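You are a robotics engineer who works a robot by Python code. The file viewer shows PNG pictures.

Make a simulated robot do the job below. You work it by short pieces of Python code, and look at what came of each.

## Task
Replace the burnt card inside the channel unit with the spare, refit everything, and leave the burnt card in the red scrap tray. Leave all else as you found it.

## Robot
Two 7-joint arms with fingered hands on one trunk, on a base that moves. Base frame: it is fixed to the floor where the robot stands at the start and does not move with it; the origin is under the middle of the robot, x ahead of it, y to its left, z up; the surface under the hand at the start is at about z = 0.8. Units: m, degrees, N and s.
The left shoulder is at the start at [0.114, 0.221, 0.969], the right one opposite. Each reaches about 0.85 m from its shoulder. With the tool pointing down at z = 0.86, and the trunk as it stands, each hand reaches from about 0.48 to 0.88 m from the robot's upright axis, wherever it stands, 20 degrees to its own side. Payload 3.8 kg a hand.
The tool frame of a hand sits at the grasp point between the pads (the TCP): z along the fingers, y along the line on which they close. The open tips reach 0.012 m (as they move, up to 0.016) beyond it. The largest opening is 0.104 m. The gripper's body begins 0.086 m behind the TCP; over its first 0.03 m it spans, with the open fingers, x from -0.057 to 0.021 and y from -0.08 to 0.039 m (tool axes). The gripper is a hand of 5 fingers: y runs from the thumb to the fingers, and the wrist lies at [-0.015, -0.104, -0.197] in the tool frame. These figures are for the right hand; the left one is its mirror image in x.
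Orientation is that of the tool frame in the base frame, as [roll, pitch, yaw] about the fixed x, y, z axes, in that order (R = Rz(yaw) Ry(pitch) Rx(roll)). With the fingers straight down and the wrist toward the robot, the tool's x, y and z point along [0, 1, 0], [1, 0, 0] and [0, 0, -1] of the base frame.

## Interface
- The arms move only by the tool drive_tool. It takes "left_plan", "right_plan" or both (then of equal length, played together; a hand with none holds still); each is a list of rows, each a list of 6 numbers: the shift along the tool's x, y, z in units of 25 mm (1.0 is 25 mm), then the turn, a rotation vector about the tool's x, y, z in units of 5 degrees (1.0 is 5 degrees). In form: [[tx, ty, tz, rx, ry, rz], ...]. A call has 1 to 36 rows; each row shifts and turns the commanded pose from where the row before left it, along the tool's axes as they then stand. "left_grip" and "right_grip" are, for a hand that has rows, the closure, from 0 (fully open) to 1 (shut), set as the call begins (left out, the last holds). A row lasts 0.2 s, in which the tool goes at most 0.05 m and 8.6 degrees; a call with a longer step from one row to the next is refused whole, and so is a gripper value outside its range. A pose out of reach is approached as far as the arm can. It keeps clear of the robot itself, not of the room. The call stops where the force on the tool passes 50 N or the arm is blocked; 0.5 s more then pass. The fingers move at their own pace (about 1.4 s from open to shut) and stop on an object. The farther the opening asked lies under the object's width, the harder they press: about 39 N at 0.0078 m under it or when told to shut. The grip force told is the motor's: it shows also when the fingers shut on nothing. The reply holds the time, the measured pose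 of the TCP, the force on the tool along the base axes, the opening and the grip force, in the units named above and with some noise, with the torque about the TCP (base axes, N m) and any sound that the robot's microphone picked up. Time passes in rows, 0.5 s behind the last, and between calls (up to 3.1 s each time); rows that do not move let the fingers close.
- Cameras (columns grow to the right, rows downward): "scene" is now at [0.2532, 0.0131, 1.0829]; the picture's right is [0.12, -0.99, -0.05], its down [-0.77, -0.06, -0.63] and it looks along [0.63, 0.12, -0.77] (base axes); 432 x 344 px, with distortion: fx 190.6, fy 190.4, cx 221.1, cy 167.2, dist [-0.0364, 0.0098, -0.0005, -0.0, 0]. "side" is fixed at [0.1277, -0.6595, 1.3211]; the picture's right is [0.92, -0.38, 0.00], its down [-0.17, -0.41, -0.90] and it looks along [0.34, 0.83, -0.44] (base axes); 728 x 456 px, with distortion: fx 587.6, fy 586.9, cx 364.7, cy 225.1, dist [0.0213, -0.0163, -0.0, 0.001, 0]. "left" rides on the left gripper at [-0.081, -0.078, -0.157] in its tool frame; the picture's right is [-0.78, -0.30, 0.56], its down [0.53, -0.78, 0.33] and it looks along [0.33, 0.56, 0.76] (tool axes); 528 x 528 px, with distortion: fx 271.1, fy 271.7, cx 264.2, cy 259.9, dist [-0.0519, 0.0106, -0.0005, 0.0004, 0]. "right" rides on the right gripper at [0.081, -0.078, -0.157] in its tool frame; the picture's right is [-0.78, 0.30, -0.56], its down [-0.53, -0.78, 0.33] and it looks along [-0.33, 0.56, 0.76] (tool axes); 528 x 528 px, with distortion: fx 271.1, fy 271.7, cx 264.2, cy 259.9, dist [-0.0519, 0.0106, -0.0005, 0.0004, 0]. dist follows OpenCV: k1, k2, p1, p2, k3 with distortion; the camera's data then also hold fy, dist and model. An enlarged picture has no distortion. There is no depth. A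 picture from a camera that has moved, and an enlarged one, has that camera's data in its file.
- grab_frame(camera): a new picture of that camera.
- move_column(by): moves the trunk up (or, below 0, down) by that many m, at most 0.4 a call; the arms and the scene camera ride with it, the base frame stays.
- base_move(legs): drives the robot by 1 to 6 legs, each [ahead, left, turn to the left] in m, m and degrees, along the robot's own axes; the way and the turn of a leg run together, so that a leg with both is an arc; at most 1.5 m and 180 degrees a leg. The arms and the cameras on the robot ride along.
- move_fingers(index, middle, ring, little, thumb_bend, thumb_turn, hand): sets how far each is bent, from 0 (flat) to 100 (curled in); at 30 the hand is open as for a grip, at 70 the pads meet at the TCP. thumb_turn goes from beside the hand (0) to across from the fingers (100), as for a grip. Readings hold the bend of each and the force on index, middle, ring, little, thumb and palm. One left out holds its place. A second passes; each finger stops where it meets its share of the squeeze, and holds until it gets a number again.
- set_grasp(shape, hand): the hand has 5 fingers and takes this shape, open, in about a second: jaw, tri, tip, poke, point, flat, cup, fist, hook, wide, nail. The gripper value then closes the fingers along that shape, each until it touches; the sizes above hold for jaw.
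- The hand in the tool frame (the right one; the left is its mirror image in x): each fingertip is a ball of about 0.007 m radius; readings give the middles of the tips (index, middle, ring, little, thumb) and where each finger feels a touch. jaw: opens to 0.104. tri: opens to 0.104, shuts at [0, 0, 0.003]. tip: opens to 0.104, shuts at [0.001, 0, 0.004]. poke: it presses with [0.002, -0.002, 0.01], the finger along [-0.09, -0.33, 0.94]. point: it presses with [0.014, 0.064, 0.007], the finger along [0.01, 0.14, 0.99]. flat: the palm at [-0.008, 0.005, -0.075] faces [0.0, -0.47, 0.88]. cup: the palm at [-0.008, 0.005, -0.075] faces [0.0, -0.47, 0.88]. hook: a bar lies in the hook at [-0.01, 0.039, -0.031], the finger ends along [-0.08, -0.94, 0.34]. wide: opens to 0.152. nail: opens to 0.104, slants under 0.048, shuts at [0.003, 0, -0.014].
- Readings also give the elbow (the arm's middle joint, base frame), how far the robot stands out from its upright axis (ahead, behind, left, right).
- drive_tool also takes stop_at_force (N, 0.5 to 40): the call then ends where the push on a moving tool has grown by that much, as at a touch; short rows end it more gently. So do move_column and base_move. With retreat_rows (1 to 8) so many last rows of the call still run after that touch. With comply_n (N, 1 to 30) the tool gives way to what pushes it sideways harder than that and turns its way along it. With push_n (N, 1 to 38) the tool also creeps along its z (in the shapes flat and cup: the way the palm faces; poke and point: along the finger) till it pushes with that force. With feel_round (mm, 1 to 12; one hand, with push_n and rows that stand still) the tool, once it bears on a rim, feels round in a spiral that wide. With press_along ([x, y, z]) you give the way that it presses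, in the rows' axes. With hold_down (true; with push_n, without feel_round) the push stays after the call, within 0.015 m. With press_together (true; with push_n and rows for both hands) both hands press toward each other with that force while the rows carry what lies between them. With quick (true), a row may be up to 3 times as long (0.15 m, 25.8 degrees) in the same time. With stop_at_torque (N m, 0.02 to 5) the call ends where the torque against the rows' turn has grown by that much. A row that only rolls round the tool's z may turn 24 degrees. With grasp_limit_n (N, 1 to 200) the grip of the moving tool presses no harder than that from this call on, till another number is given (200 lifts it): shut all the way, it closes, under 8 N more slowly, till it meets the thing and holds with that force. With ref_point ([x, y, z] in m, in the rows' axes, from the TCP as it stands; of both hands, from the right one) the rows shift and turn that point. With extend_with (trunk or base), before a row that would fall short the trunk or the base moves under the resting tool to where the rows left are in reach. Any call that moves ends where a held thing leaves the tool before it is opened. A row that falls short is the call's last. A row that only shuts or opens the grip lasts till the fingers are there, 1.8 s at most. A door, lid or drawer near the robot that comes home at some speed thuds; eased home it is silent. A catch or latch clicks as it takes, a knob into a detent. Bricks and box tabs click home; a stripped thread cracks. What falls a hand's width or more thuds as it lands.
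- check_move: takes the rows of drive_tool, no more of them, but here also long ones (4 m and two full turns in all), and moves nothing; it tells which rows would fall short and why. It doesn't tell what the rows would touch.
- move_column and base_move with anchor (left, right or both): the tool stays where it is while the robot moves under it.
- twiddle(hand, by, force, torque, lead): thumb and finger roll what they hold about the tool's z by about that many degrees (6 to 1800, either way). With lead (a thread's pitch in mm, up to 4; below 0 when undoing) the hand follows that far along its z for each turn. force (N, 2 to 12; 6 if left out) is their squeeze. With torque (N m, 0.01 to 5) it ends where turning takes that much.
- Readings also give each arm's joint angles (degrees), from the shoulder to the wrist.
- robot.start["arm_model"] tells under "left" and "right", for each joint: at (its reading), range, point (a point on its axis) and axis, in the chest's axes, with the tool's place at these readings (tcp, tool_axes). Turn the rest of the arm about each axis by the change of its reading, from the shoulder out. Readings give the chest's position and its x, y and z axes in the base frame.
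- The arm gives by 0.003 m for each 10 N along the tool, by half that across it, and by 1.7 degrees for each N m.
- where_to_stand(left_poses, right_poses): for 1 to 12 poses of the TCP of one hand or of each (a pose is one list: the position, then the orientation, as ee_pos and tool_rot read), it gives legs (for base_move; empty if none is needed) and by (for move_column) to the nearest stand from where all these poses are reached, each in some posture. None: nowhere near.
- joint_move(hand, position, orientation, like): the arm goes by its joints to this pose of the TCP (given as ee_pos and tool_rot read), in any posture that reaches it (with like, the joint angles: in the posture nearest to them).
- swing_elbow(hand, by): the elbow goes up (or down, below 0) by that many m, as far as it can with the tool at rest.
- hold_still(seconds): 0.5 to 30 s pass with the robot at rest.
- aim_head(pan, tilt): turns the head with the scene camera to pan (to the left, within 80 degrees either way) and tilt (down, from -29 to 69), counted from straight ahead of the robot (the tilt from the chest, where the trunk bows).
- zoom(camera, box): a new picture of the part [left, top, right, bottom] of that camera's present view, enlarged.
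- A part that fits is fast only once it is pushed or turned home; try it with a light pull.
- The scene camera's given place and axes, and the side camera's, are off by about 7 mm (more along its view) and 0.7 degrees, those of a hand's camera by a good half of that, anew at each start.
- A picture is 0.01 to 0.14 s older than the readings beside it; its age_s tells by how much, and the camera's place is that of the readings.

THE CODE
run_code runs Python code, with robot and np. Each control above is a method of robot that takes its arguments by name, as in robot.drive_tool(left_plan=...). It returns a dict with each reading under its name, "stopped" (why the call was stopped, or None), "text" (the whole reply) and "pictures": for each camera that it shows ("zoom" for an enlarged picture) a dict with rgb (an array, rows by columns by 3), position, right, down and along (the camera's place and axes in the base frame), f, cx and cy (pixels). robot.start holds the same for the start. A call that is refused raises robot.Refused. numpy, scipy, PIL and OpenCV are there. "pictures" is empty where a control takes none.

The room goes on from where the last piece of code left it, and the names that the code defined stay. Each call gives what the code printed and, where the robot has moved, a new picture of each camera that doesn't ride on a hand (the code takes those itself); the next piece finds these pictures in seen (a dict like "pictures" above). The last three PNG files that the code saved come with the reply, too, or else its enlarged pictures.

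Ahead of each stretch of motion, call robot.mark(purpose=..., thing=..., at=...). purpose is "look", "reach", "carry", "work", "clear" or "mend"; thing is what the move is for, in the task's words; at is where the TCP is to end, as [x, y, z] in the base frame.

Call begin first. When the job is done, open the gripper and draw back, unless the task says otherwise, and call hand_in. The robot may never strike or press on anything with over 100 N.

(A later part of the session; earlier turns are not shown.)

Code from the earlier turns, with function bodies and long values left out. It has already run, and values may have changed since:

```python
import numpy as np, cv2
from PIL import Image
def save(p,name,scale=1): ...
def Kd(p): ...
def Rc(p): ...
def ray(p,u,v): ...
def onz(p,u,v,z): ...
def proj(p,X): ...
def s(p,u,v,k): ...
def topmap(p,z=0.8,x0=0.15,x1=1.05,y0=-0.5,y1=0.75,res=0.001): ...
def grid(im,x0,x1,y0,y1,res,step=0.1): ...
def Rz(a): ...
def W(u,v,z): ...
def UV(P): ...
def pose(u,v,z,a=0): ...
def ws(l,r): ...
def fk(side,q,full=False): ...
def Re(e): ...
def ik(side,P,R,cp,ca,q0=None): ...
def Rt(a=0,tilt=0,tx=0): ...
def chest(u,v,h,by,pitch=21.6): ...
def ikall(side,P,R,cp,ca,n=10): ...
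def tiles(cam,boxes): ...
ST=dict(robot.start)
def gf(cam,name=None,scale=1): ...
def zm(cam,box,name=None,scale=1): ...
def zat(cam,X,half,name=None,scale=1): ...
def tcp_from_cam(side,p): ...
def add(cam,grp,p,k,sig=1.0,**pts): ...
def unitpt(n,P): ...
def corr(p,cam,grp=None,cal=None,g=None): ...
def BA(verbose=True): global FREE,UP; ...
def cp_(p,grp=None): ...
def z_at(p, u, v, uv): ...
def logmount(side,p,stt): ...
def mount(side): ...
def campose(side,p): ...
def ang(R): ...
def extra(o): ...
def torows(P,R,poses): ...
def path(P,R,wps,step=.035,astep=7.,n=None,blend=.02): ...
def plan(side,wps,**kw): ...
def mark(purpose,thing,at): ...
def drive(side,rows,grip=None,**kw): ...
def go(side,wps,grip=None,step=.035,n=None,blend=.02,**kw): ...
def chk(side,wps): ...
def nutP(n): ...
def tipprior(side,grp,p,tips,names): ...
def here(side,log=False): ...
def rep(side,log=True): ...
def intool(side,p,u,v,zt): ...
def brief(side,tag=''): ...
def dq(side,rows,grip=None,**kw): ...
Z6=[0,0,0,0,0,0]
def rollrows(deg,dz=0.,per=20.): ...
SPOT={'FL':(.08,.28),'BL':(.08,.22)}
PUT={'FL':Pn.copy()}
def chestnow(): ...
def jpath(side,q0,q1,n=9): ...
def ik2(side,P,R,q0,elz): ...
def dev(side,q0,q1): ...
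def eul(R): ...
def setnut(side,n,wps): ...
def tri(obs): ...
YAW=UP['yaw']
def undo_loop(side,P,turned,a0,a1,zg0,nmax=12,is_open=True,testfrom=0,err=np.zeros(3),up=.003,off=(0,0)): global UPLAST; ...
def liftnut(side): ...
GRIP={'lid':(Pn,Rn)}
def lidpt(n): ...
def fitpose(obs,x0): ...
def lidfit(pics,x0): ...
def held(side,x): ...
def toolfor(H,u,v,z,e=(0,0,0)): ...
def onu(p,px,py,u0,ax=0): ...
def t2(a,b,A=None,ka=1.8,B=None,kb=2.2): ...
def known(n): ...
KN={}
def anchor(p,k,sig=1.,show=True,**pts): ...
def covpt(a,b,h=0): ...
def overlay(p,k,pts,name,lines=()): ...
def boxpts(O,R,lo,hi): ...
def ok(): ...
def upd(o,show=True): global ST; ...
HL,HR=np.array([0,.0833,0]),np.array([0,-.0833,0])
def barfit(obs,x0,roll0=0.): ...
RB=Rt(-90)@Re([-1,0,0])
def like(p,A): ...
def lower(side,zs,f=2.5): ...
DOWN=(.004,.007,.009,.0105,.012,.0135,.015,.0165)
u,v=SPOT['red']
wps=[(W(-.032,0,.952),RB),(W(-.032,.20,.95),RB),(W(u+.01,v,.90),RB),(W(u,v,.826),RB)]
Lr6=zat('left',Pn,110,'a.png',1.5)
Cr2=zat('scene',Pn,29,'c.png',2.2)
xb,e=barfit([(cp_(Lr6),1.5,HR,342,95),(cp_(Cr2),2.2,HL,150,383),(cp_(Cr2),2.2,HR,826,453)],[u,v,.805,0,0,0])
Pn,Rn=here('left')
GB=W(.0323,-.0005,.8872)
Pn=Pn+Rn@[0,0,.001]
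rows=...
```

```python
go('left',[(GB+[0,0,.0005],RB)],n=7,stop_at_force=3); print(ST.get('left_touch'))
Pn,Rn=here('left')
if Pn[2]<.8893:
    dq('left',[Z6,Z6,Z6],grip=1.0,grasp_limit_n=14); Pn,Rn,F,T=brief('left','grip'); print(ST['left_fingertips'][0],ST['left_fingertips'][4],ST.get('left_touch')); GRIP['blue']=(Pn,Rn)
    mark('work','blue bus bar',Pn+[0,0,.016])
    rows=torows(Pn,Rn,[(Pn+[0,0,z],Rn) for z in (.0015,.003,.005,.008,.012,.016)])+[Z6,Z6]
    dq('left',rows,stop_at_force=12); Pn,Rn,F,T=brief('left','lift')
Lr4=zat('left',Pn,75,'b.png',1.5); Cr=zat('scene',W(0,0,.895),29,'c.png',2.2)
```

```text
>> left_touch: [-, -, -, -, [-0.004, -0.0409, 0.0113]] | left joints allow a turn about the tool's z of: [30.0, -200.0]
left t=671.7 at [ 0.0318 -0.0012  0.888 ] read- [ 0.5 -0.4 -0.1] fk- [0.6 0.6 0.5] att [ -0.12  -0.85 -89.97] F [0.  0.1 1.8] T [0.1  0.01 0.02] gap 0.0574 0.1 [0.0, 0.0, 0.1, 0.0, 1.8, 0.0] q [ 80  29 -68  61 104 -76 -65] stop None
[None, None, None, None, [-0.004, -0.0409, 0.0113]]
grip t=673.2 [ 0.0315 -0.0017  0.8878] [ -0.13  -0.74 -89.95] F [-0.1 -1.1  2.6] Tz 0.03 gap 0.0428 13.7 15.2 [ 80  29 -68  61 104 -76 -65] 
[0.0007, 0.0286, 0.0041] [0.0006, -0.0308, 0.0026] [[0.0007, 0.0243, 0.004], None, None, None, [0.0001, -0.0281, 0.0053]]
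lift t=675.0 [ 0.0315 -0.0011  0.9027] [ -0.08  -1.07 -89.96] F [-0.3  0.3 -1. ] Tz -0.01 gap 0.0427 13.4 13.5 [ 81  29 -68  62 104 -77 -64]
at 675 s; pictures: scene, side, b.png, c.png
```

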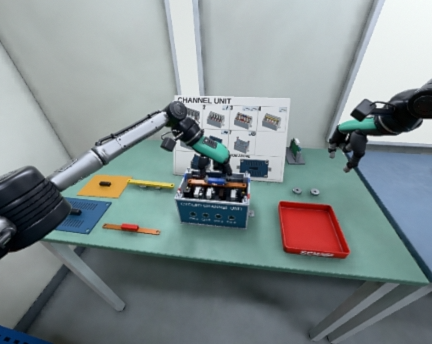

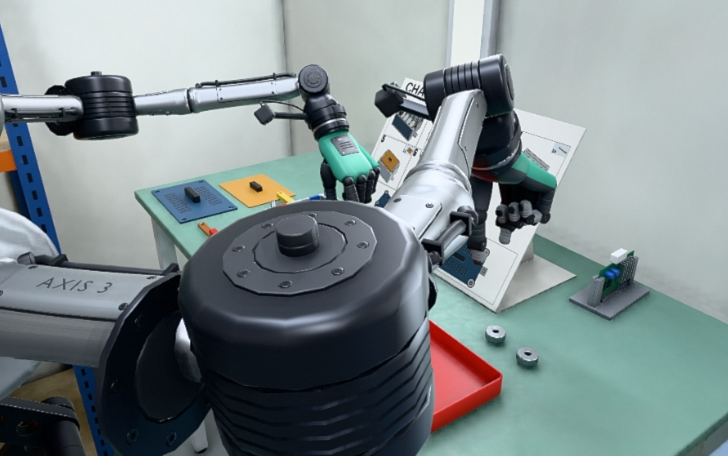

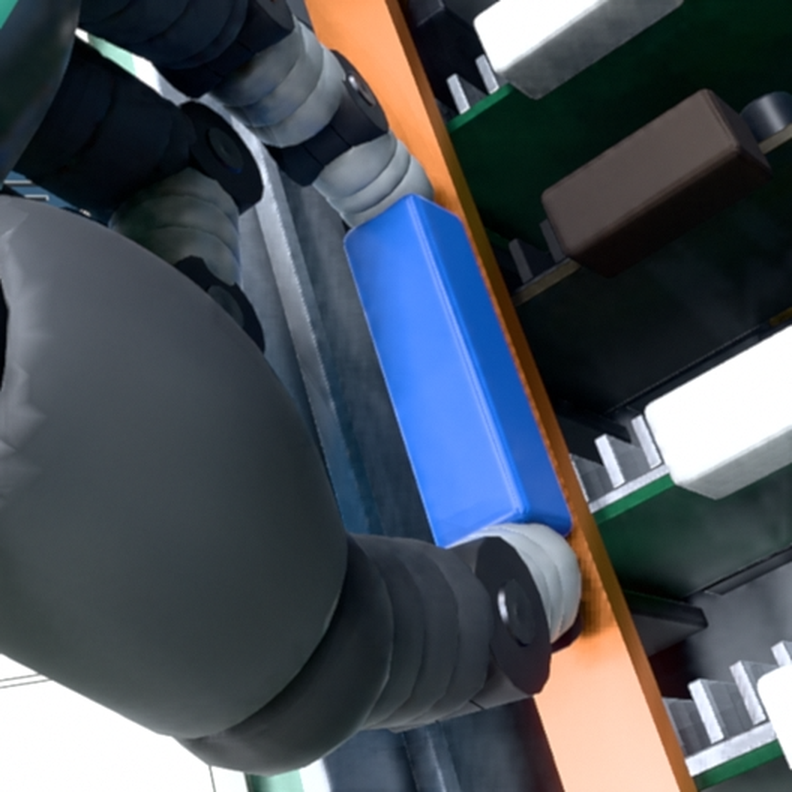

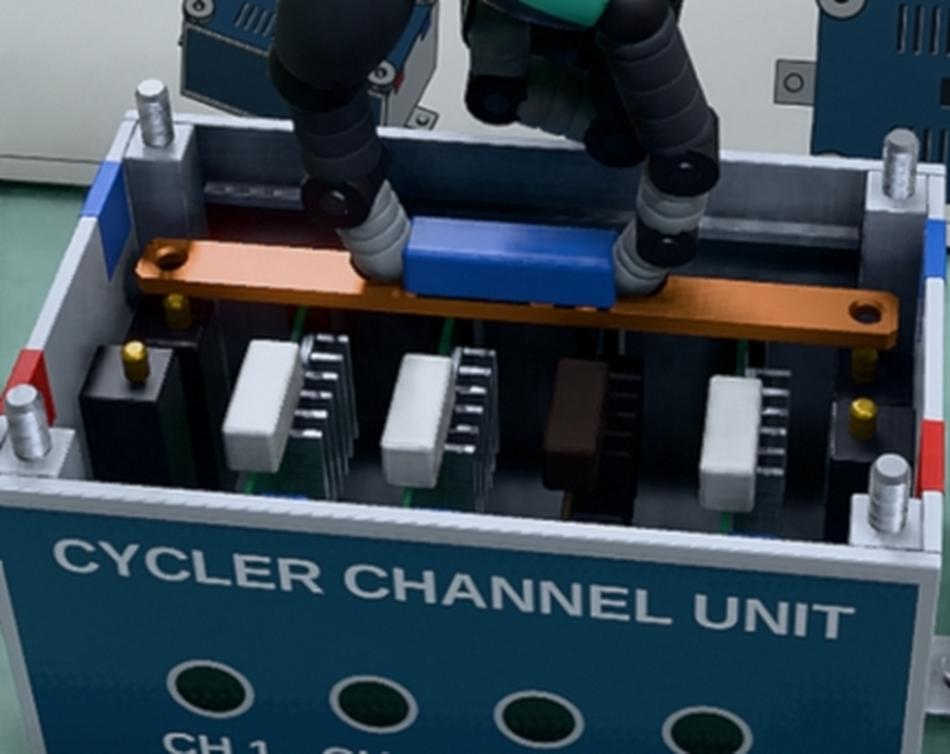

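```python
u,v=SPOT['blue']
wps=[(W(.032,0,.952),RB),(W(.025,.20,.95),RB),(W(u+.01,v,.90),RB),(W(u,v,.824),RB)]
mark('carry','blue bus bar',W(u,v,.814))
go('left',wps,blend=.018,step=.026); ok()
Pn,Rn,F,T=lower('left',(.003,.006,.008,.0095,.011,.0125,.014),3.5); PUT['blue']=(Pn,Rn)
if Pn[2]<.8162:
    mark('clear','blue bus bar',W(-.04,.25,.97))
    drive('left',[Z6]+torows(Pn,Rn,path(Pn,Rn,[(Pn+[0,0,.06],Rn),(W(-.04,.25,.97),RB)])),grip=0.455); ok()
Lk=gf('left','a.png',1.5); Ck=zat('scene',W(0,0,.88),29,'b.png',2.3); Ck2=zat('scene',W(-.03,.28,.805),55,'c.png',2.2)
```

```text
>> left_touch: [[-0.0001, 0.0233, 0.004], -, -, -, [-0.0004, -0.027, 0.0029]] | left joints allow a turn about the tool's z of: [90.0, -240.0]
left t=679.0 at [-0.0339  0.2398  0.8238] read- [0.4 0.5 0.2] fk- [0.3 0.2 0.5] att [  0.31  -1.   -90.02] F [ 0.2  0.6 -1.1] T [-0.02  0.    0.01] gap 0.0432 13.9 [13.1, 0.0, 0.0, 0.0, 13.2, 0.0] q [ 68  56 -63  64 113 -82 -90] stop None
  >> stopped in row 6 (left hand): the force on the tool changed by as much as was asked; the commanded pose now lies on the row's line, as far along as the tool got
touch t=680.6 [-0.0338  0.2404  0.8162] [  0.32  -0.92 -89.98] F [ 0.1  0.9 -0.8] Tz 0.00 gap 0.0428 14.1 14.4 [ 67  55 -63  64 112 -81 -91] stopped in row 6 (left hand): the force on the tool changed by as much as was asked; the commanded pose now lies on the row's line, as far along as the tool got
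at 681 s; pictures: scene, side, a.png, b.png, c.png
```

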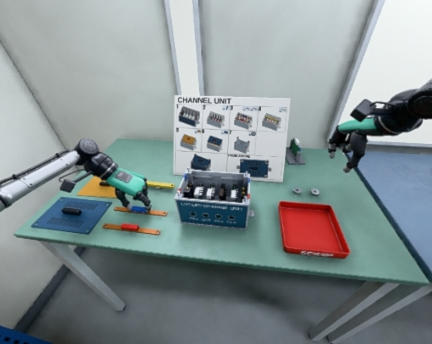

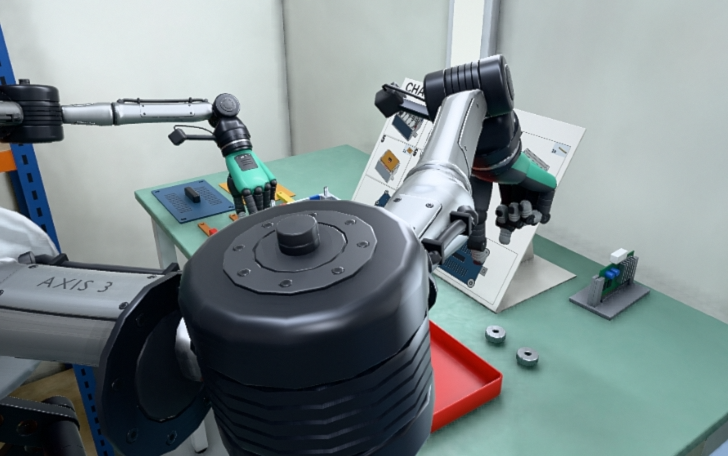

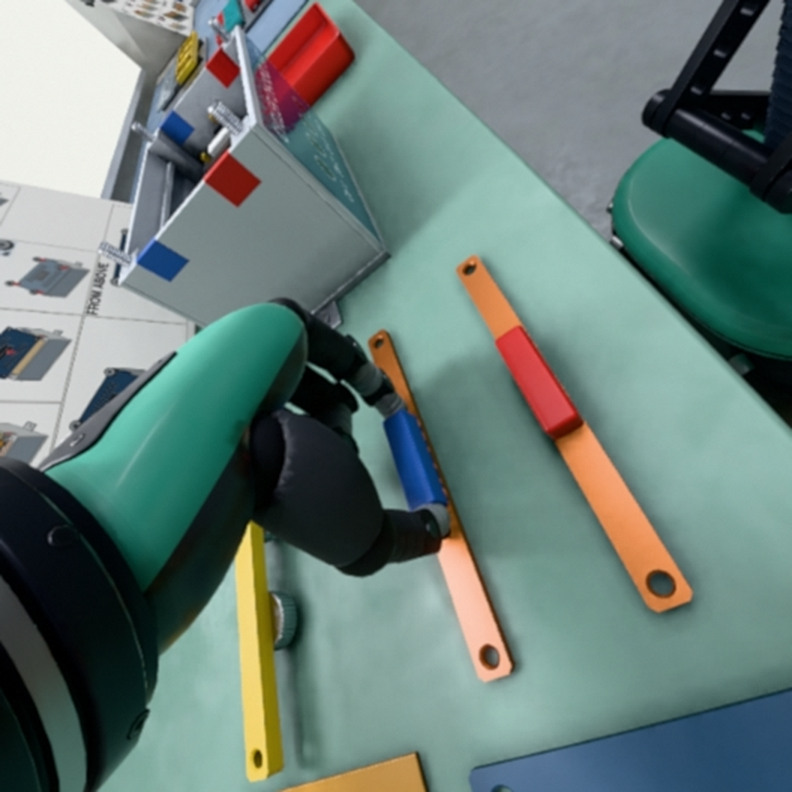

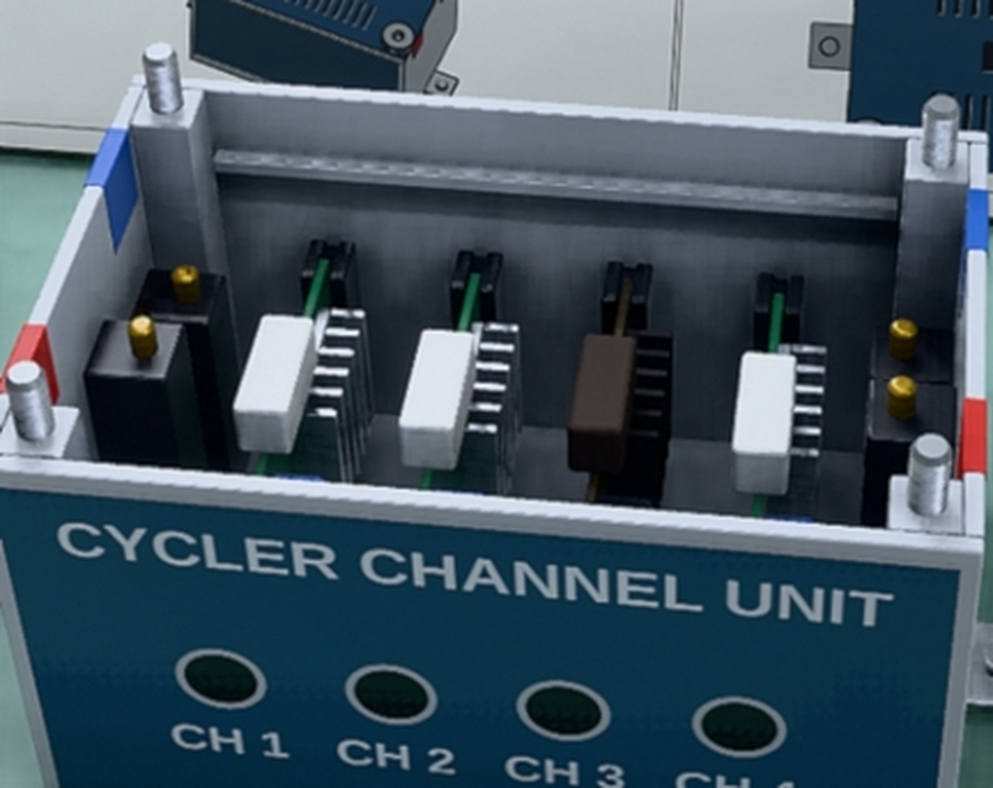

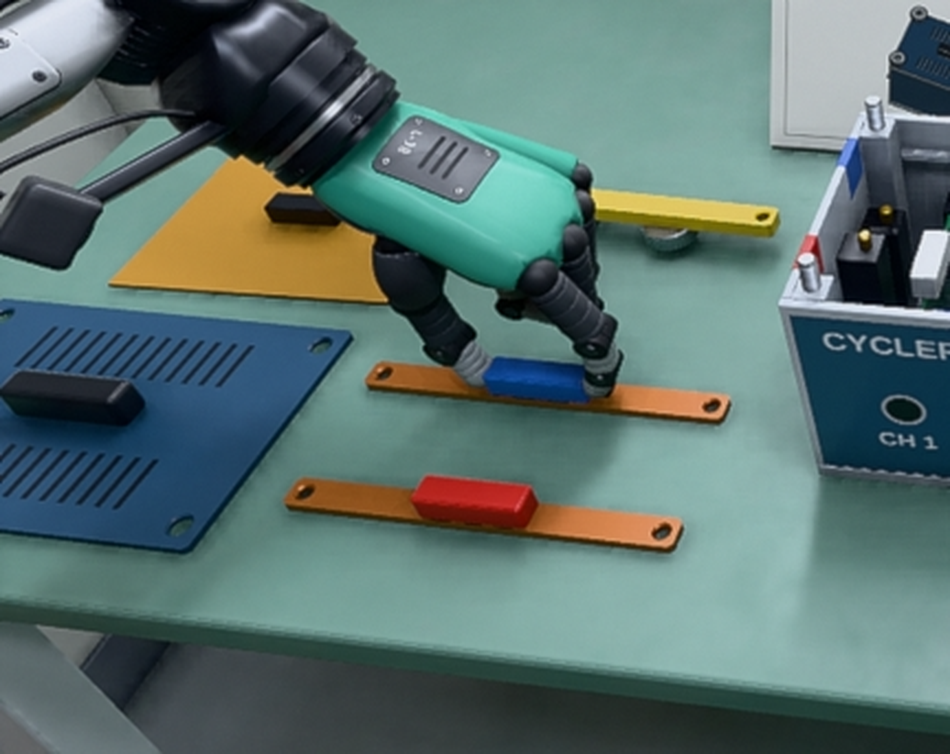

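```python
A=cp_(Lk); B=anchor(Ck2,2.2,pBL=(873,103),pFL=(806,260),ch1=(903,409),show=False)
xblue,e=barfit([(A,1.5,HR,378,342),(A,1.5,HL,489,656),(B,2.2,HL,383,372),(B,2.2,HR,711,405)],[-.035,.24,.805,0,0,0]); print('blue',xblue,e)
xred,e=barfit([(A,1.5,HR,470,268),(A,1.5,HL,660,583),(B,2.2,HL,303,490),(B,2.2,HR,662,531)],[-.1,.24,.805,0,0,0]); print('red',xred,e)
Pn,Rn=here('left')
if xblue[2]-xred[2]<.0025:
    mark('clear','blue bus bar',W(-.04,.25,.97))
    drive('left',[Z6]+torows(Pn,Rn,path(Pn,Rn,[(Pn+[0,0,.06],Rn),(W(-.04,.25,.97),RB)])),grip=0.455); ok()
Lk2=gf('left','a.png',1.5); Lk3=zat('left',W(0,-.01,.89),70,'b.png',1.7)
```

```text
blue [-0.034   0.2413  0.8075  0.4106 -0.      0.0325] 0.53
red [-0.1008  0.2386  0.8078  0.8294 -0.     -0.2942] 0.41
  >> left joints allow a turn about the tool's z of: [90.0, -250.0]
left t=683.3 at [-0.0407  0.251   0.9692] read- [ 0.3  0.  -0.1] fk- [ 0.5 -1.3  1.4] att [  0.01  -0.93 -89.91] F [-0.9 -0.2  0.5] T [-0.01 -0.01 -0.02] gap 0.0575 0.1 [0.1, 0.0, 0.0, 0.0, 0.1, 0.0] q [ 80  60 -59  70 114 -95 -78] stop None
at 683 s; pictures: scene, side, a.png, b.png
```

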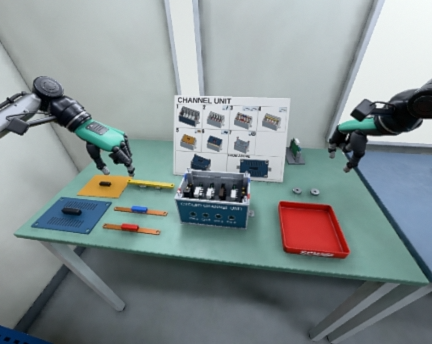

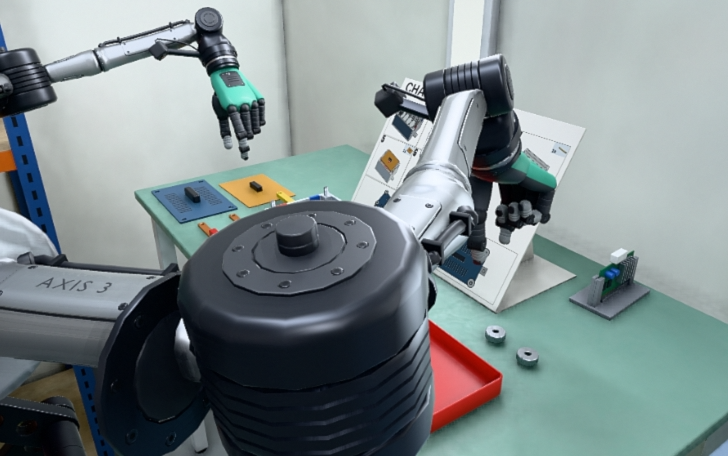

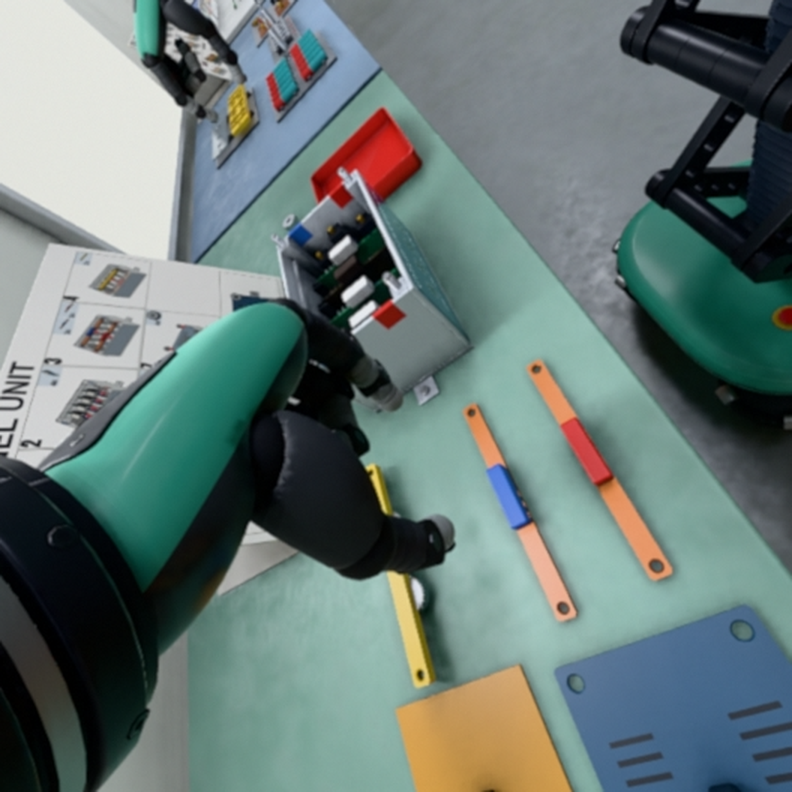

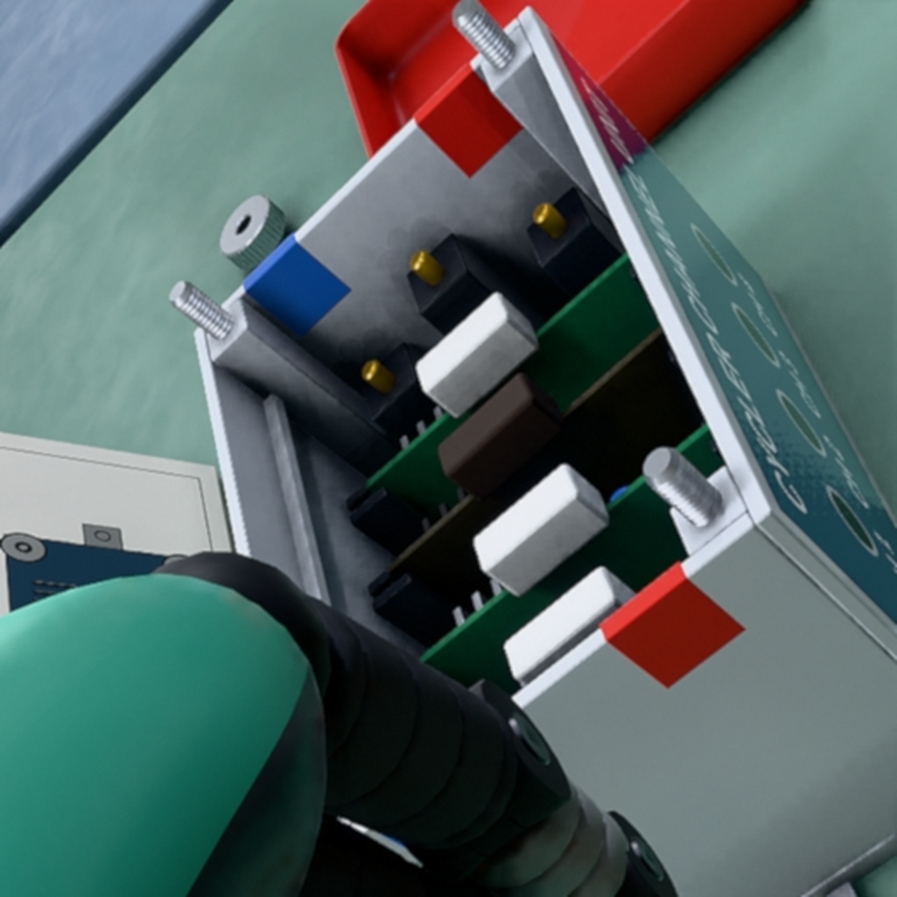

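```python
print('knee low',t2((657,110),(660,187),cp_(Lk),1.5,cp_(Lk2),1.5))
for px in ((622,35),(648,188)):
    o,r=ray(cp_(Lk2),px[0]/1.5,px[1]/1.5); o=UV(o); r=Rz(YAW).T@r
    print(px,[np.round(o+r*(vv-o[1])/r[1],3) for vv in (0.05,0.0,-.03)])
print('base front',UV(onz(cp_(Lk2),615/1.5,250/1.5,.15)))
A=anchor(Lk3,1.7,pFR=(464,12),pBR=(180,293),pFL=(660,463),yR=(420,260),bR=(369,369),rR=(543,214))
B=anchor(Ck,2.3,pBL=(161,51),pBR=(940,105),pFL=(24,373),pFR=(932,447),yL=(141,324),yR=(901,385),bL=(184,273),bR=(903,326),ch1=(220,678),ch2=(390,694),ch3=(563,711))
for n,a,b in (('tab3 far L top',(440,447),(583,336)),('tab3 near L top',(541,415),(569,430)),('tab3 near R top',(521,372),(622,435)),('card3 far top',(388,565),(627,280)),('card4 far top',(366,482),(779,294)),('guide3 far L top outer',(372,598),(609,262)),('guide3 L top inner',(408,573),(603,293)),('tab4 near L top',(516,333),(734,451)),('tab4 near R top',(498,293),(786,453))):
    print(n,*t2(a,b,A,1.7,B,2.3))
print('card3 top edge',onu(A,650/1.7,337/1.7,-.018,1),onu(A,430/1.7,530/1.7,-.018,1),'card4 near top',onu(A,627/1.7,254/1.7,-.054,1))
```

```text
knee low (array([-0.4221, -0.207 ,  0.4696]), [2.1, 2.1])
(622, 35) [array([-0.268,  0.05 ,  0.931]), array([-0.294,  0.   ,  0.897]), array([-0.31 , -0.03 ,  0.876])]
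(648, 188) [array([-0.269,  0.05 ,  0.789]), array([-0.295,  0.   ,  0.73 ]), array([-0.311, -0.03 ,  0.694])]
base front [-0.3913 -0.3808  0.15  ]
anchor before [ 2.3  1.1  2.5  0.9 -0.1  2.2  0.   0.   2.8  0.8  0.9  0.3] after [ 0.7 -0.   0.8  0.2 -0.8  0.7 -1.4 -0.7  1.4  0.2 -0.5 -0.6] [ 0.7  0.2 -0.3] [ 0.04  0.05 -0.11]
anchor before [-0.8  1.5  1.4  0.6 -0.   0.7  0.2  0.3 -0.3  0.1  1.1 -0.6  0.2  0.4  0.6  1.   0.4  0.6  0.4  0.5  0.2  0.1] after [-1.   1.1  1.   0.4 -0.2  0.1 -0.3 -0.1 -0.4 -0.4  0.7 -0.9  0.  -0.1  0.2  0.6  0.1 -0.   0.1 -0.1 -0.2 -0.5] [-0.2 -0.1  0.3] [-0.04  0.01  0.02]
tab3 far L top [ 0.0102 -0.0138  0.8917] [1.2, 1.2]
tab3 near L top [-0.0118 -0.0128  0.8821] [0.8, 0.8]
tab3 near R top [-0.0136 -0.0249  0.8857] [0.4, 0.4]
card3 far top [ 0.0472 -0.0186  0.873 ] [0.0, 0.0]
card4 far top [ 0.0474 -0.0544  0.8722] [0.2, 0.2]
guide3 far L top outer [ 0.055  -0.0135  0.8717] [0.5, 0.5]
guide3 L top inner [ 0.0435 -0.0133  0.8712] [0.4, 0.4]
tab4 near L top [-0.0126 -0.0484  0.8806] [0.9, 0.9]
tab4 near R top [-0.0145 -0.0598  0.8847] [0.1, 0.1]
card3 top edge [-0.0435 -0.018   0.8742] [ 0.0319 -0.018   0.8731] card4 near top [-0.0464 -0.054   0.8719]
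at 683 s; pictures: none, as the robot has not moved
```

```python
ps=gf('scene','scene.png',2.2)
pl=gf('left','left.png',1.8)
pr=gf('right','right.png',1.8)
rep('right');rep('left')
```

```text
right t=683.3 at [ 0.0305 -0.3191  0.9994] read- [ 0.3 -0.2  0.7] fk- [-0.2 -0.3 -0.3] att [-0.03 -0.07 15.03] F [-0.1  0.1  0.6] T [0.01 0.03 0.  ] gap 0.045 0.1 [0.0, 0.1, 0.0, 0.1, 0.0, 0.0] q [ 105   58  -91   99 -103   62 -150] stop None
left t=683.3 at [-0.0407  0.251   0.9692] read- [ 0.3  0.  -0.1] fk- [ 0.5 -1.3  1.4] att [  0.01  -0.93 -89.91] F [-0.9 -0.2  0.5] T [-0.01 -0.01 -0.02] gap 0.0575 0.1 [0.1, 0.0, 0.0, 0.0, 0.1, 0.0] q [ 80  60 -59  70 114 -95 -78] stop None
at 683 s; pictures: scene.png, left.png, right.png
```

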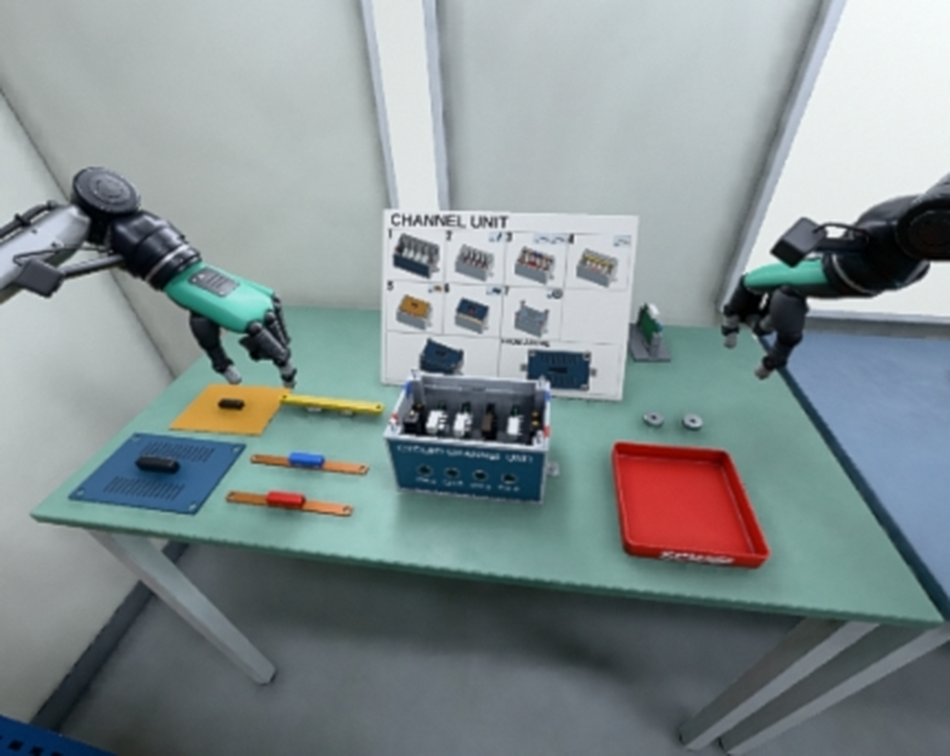

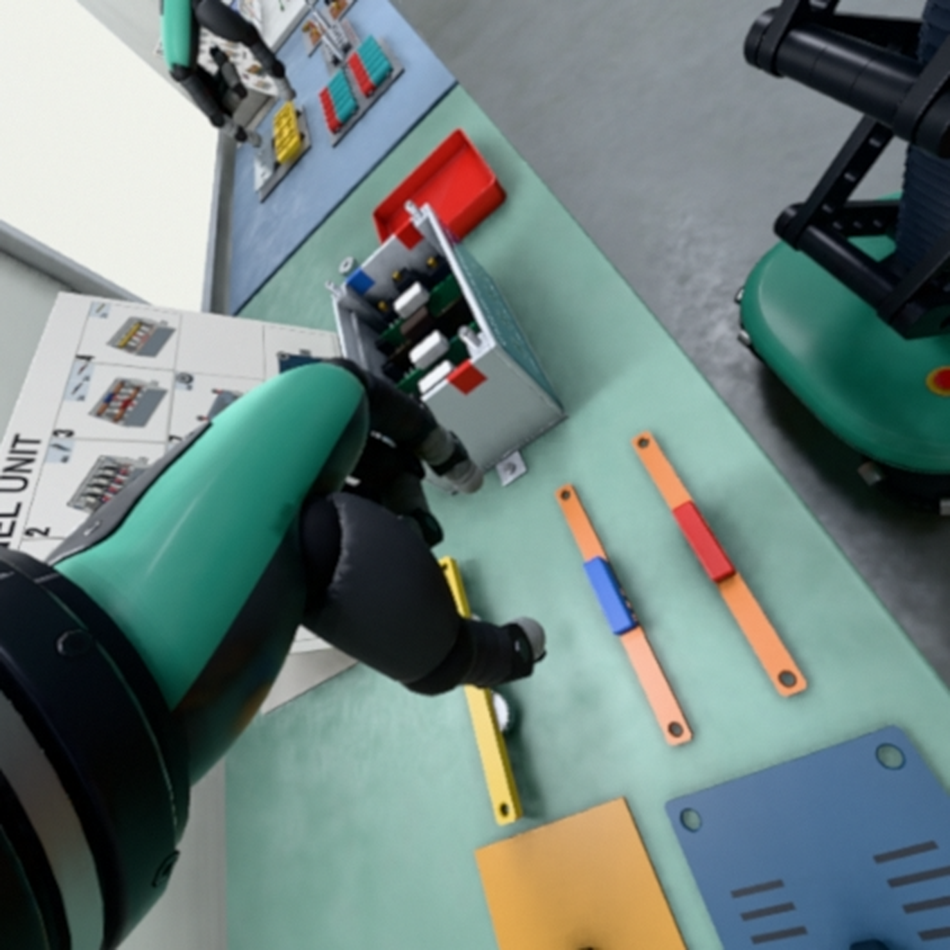

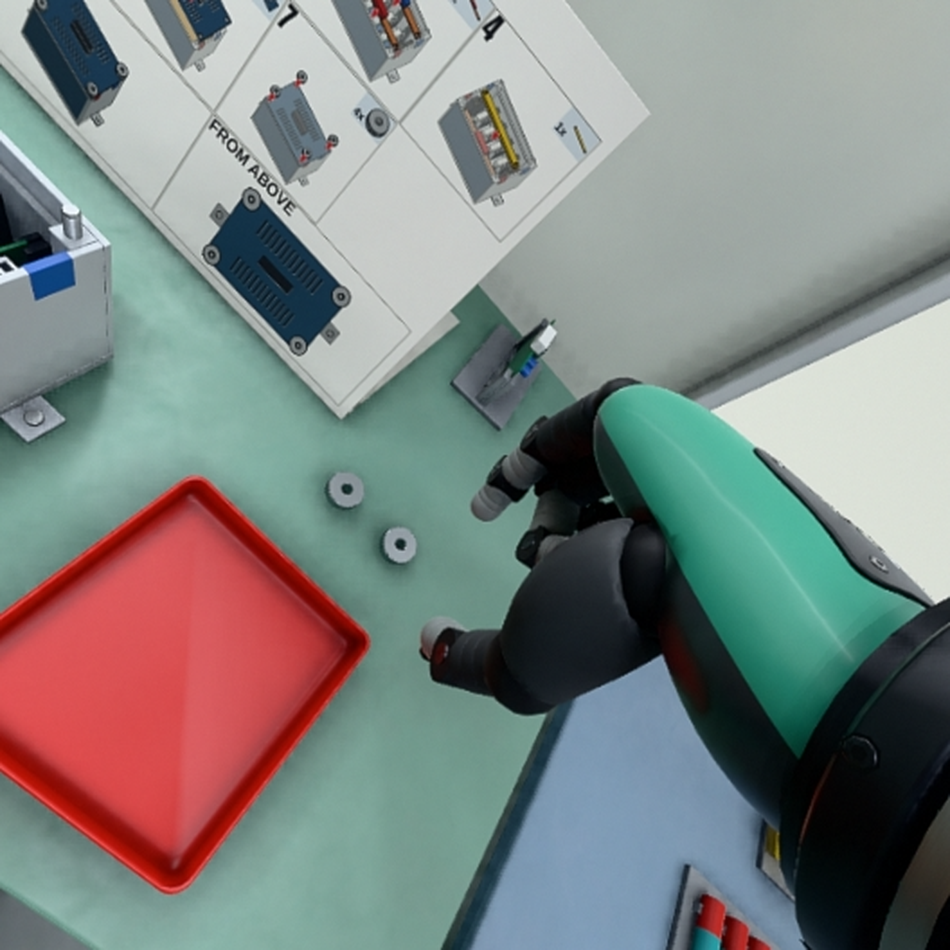

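```python
a1=zat('scene',W(0,0,.87),42,'a1.png',2.2)
a2=zat('left',W(0,-.018,.87),48,'a2.png',1.8)
a3=zat('right',W(.333,-.30,.85),44,'a3.png',1.8)
```

```text
at 683 s; pictures: a1.png, a2.png, a3.png
```

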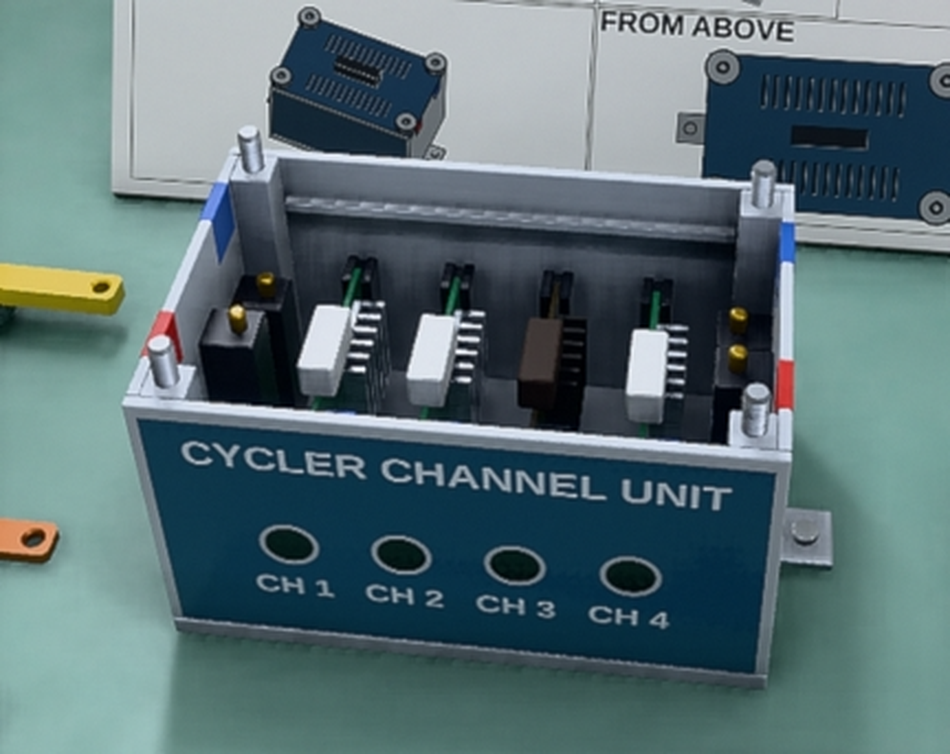

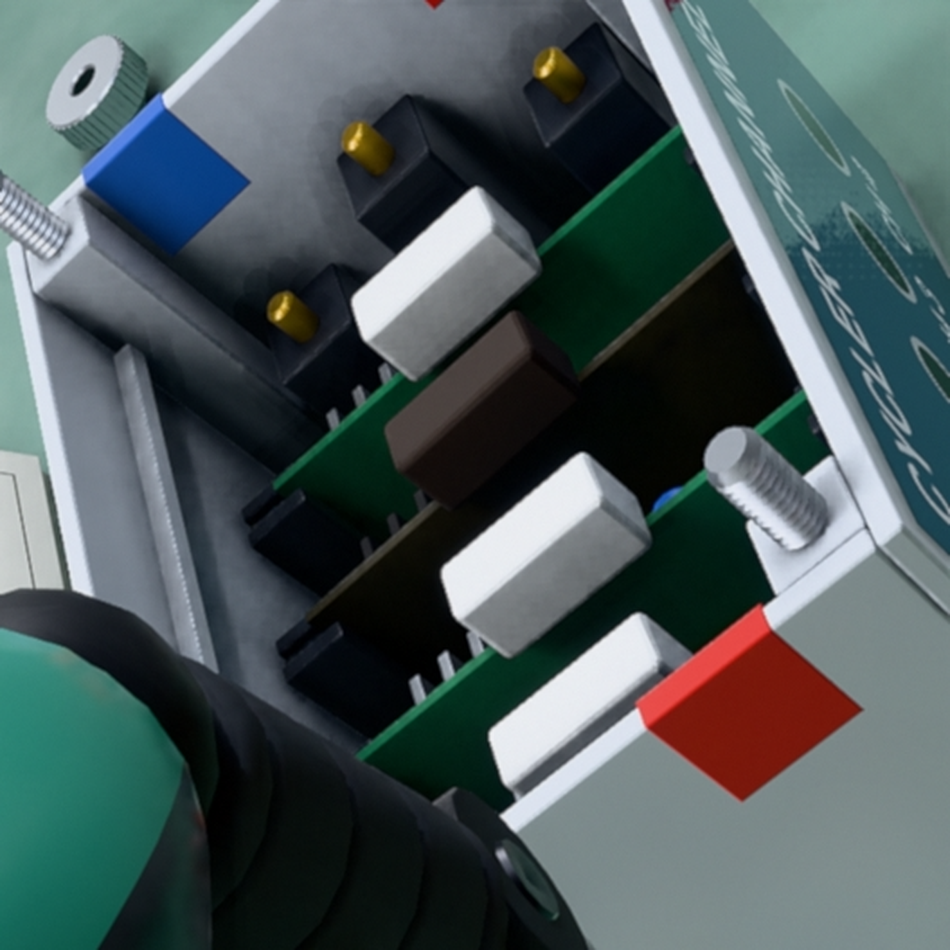

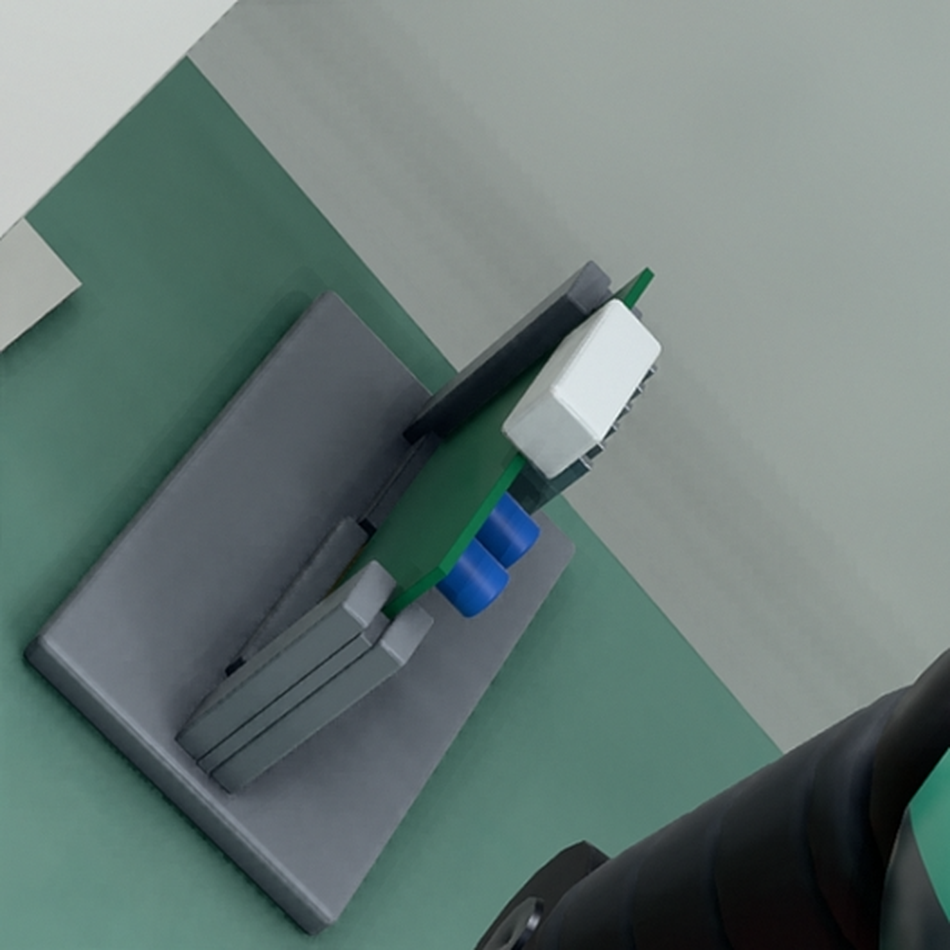

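```python
A1=anchor(a1,2.2,pBL=(248,132),pBR=(763,166),pFL=(160,344),pFR=(757,392),yL=(237,311),bL=(265,277),yR=(737,351),bR=(738,313))
A2=anchor(a2,1.8,pFL=(732,455),yR=(355,136),rR=(549,62),bR=(283,305))
for n,a,b in [('BR',(562,322),(384,432)),('FR',(555,379),(513,311)),('FL',(522,376),(528,345)),('BL',(532,320),(404,473))]:
    print(n,t2(a,b,A1,2.2,A2,1.8))
for n,px in [('FL bottom',(579,393)),('BL bottom',(448,508))]:
    print(n,onu(*s(A2,*px,1.8),-.012,1))
print('card top',[onu(*s(A2,*px,1.8),-.017,1) for px in [(730,248),(585,375),(436,508),(312,614)]])
print(KN)
print({k:v for k,v in ST.items() if 'right' in k})
```

```text
anchor before [ 0.3  0.6  1.   0.7 -0.1  0.   0.5  0.  -0.3 -0.1  0.2  0.3  0.9 -0.5  0.7  0.2] after [ 0.   0.5  0.5  0.6 -0.4 -0.2  0.  -0.2 -0.6 -0.2 -0.1  0.2  0.4 -0.6  0.2  0.1] [-0.2 -0.2  0.3] [-0.02  0.01 -0.01]
anchor before [-1.5  0.8  1.  -0.3  0.6  1.5  1.1  1.1] after [-0.7 -0.   0.3 -1.   0.   0.6  0.4  0.5] [ 0.7 -0.3  0.2] [ 0.08  0.02 -0.07]
BR (array([ 0.016 , -0.0244,  0.885 ]), [0.7, 0.7])
FR (array([-0.0127, -0.0252,  0.8863]), [0.1, 0.1])
FL (array([-0.0134, -0.0145,  0.8871]), [0.2, 0.2])
BL (array([ 0.0157, -0.0141,  0.8843]), [0.1, 0.1])
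FL bottom [-0.0141 -0.012   0.8759]
BL bottom [ 0.0149 -0.012   0.8754]
card top [array([-0.046 , -0.017 ,  0.8746]), array([-0.0154, -0.017 ,  0.8741]), array([ 0.0181, -0.017 ,  0.8733]), array([ 0.0469, -0.017 ,  0.8733])]
{'yL': (0, 0.0833, 0.8935), 'yR': (0, -0.0833, 0.8935), 'bL': (0.032, 0.0833, 0.879), 'bR': (0.032, -0.0833, 0.879), 'rL': (-0.032, 0.0833, 0.879), 'rR': (-0.032, -0.0833, 0.879)}
{'right_ee_pos': [0.4902, -0.1612, 1.0001], 'right_tool_rot': [179.9, 0.1, 117.1], 'right_contact_force': [-0.1, 0.1, 0.6], 'right_ft_torque': [0.0, 0.03, 0.0], 'right_finger_gap': 0.045, 'right_finger_force': 0.1, 'right_shape': 'tip', 'right_bend': [53.0, 93.0, 95.0, 96.0, 52.0, 100.0], 'right_finger forces': [0.0, 0.1, 0.0, 0.1, 0.0, 0.0], 'right_fingertips': [[0.0002, 0.0287, 0.004], [-0.0086, -0.0045, -0.0466], [-0.0249, -0.0083, -0.0564], [-0.0365, -0.0081, -0.0617], [-0.0002, -0.0306, 0.0026]], 'right_joint angles': [105.2, 58.4, -90.8, 99.0, -103.0, 61.6, -150.2], 'right_elbow': [0.1843, -0.4661, 1.1672], 'right_mean force': [-0.06, -0.02, -0.11], "right joints allow a turn about the tool's z of": [150.0, -10.0], 'stopped in row 6 (right hand)': "the force on the tool changed by as much as was asked; the commanded pose now lies on the row's line, as far along as the tool got", 'stopped in row 7 (right hand)': "the force on the tool changed by as much as was asked; the commanded pose now lies on the row's line, as far along as the tool got"}
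at 683 s; pictures: none, as the robot has not moved
```

```python
P,R=here('right')
h1=zat('left',P+[0,0,.03],45,'h1.png',1.8)
H1=cp_(h1)
im=np.array(Image.open('h1.png'))
for y in np.arange(-.06,.0601,.01):
    a=(proj(H1,np.array([P+R@[0,y,.01],P+R@[0,y,-.08]]))+.5)*1.8-.5
    cv2.line(im,tuple(a[0].astype(int)),tuple(a[1].astype(int)),(255,0,0) if abs(abs(y)-.06)<1e-6 or abs(y)<1e-6 else (0,200,255),1,cv2.LINE_AA)
for z in np.arange(-.08,.0101,.01):
    a=(proj(H1,np.array([P+R@[0,-.06,z],P+R@[0,.06,z]]))+.5)*1.8-.5
    cv2.line(im,tuple(a[0].astype(int)),tuple(a[1].astype(int)),(255,0,0) if abs(z)<1e-6 or abs(z+.03)<1e-6 else (0,200,255),1,cv2.LINE_AA)
save(im,'h1.png')
chk('right',[(W(.001,-.12,.985),Rt(5)),(W(.001,-.019,.95),Rt(0)),(W(.001,-.019,.885),Rt(0)),(W(.001,-.019,1.02),Rt(0)),(W(-.04,-.27,1.0),Rt(0)),(W(-.04,-.27,.885),Rt(0))])
```

```text
every row is in reach
right fingertips at the last pose, as now bent (base frame): [[0.439, -0.121, 0.881], [0.408, -0.137, 0.932], [0.408, -0.153, 0.941], [0.41, -0.164, 0.947], [0.381, -0.134, 0.882]]
at 683 s; pictures: scene, side, h1.png
```

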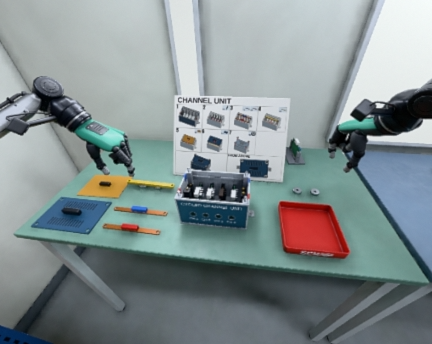

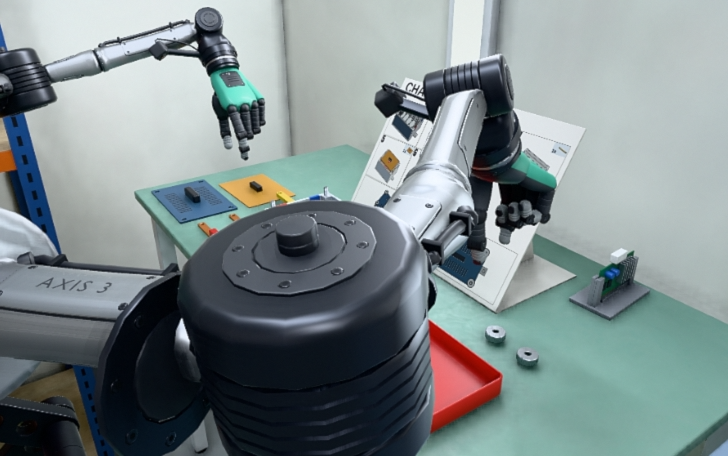

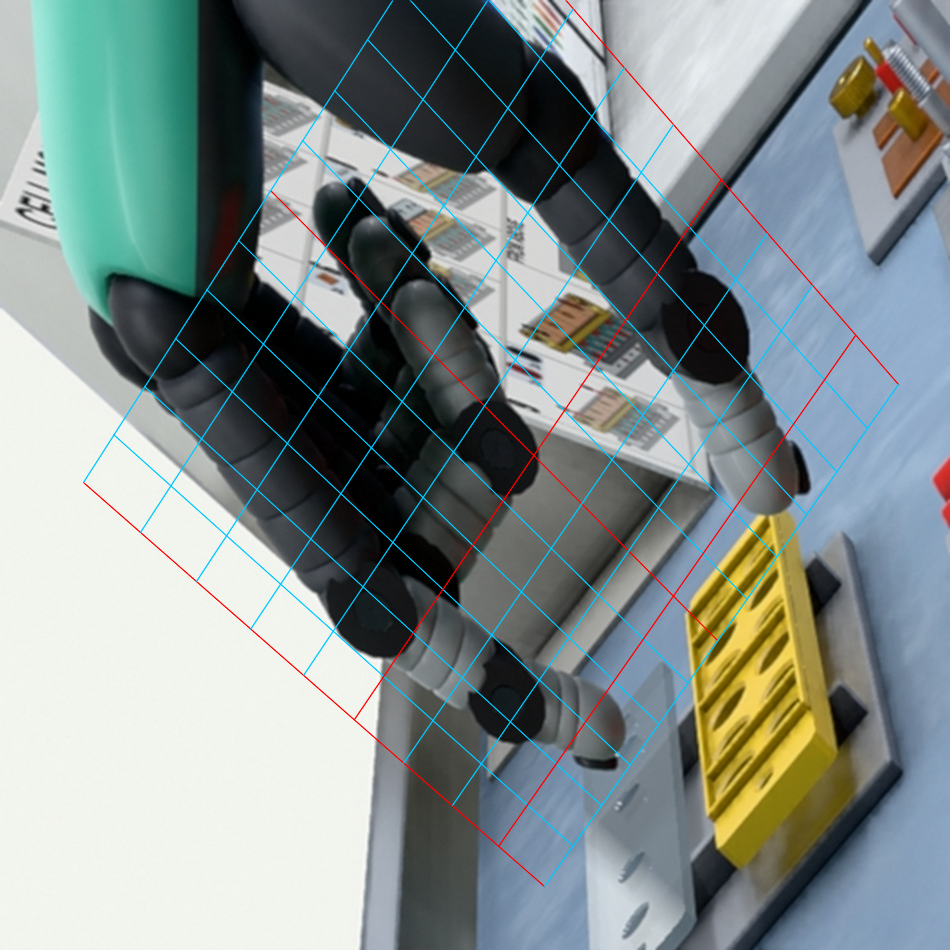

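```python
mark('reach','burnt card',W(.001,-.0188,.8852))
go('right',[(W(.005,-.07,.972),Rt(2)),(W(.001,-.0188,.955),Rt(0)),(W(.001,-.0188,.915),Rt(0))],grip=.6); ok()
b1=zat('right',W(0,-.018,.89),70,'b1.png',1.8)
b2=zat('left',W(0,-.018,.89),48,'b2.png',1.8)
b3=zat('scene',W(0,-.018,.89),32,'b3.png',2.2)
print(ST['right_fingertips'])
```

```text
>> right joints allow a turn about the tool's z of: [70.0, -50.0]
right t=686.1 at [ 0.0006 -0.0188  0.9151] read- [-0.7 -1.3 -0.4] fk- [-0.5  0.6  0.1] att [ 0.05 -0.19  0.13] F [ 0.6 -0.1  0.2] T [ 0.02 -0.    0.  ] gap 0.0412 0.1 [0.1, 0.0, 0.1, 0.0, 0.1, 0.0] q [ 100   10  -98   85 -124   75  -98] stop None
[[0.0004, 0.0287, 0.0046], [-0.0086, -0.0045, -0.0466], [-0.0252, -0.0067, -0.0547], [-0.0365, -0.0081, -0.0617], [0.0, -0.0279, 0.0028]]
at 686 s; pictures: scene, side, b1.png, b2.png, b3.png
```

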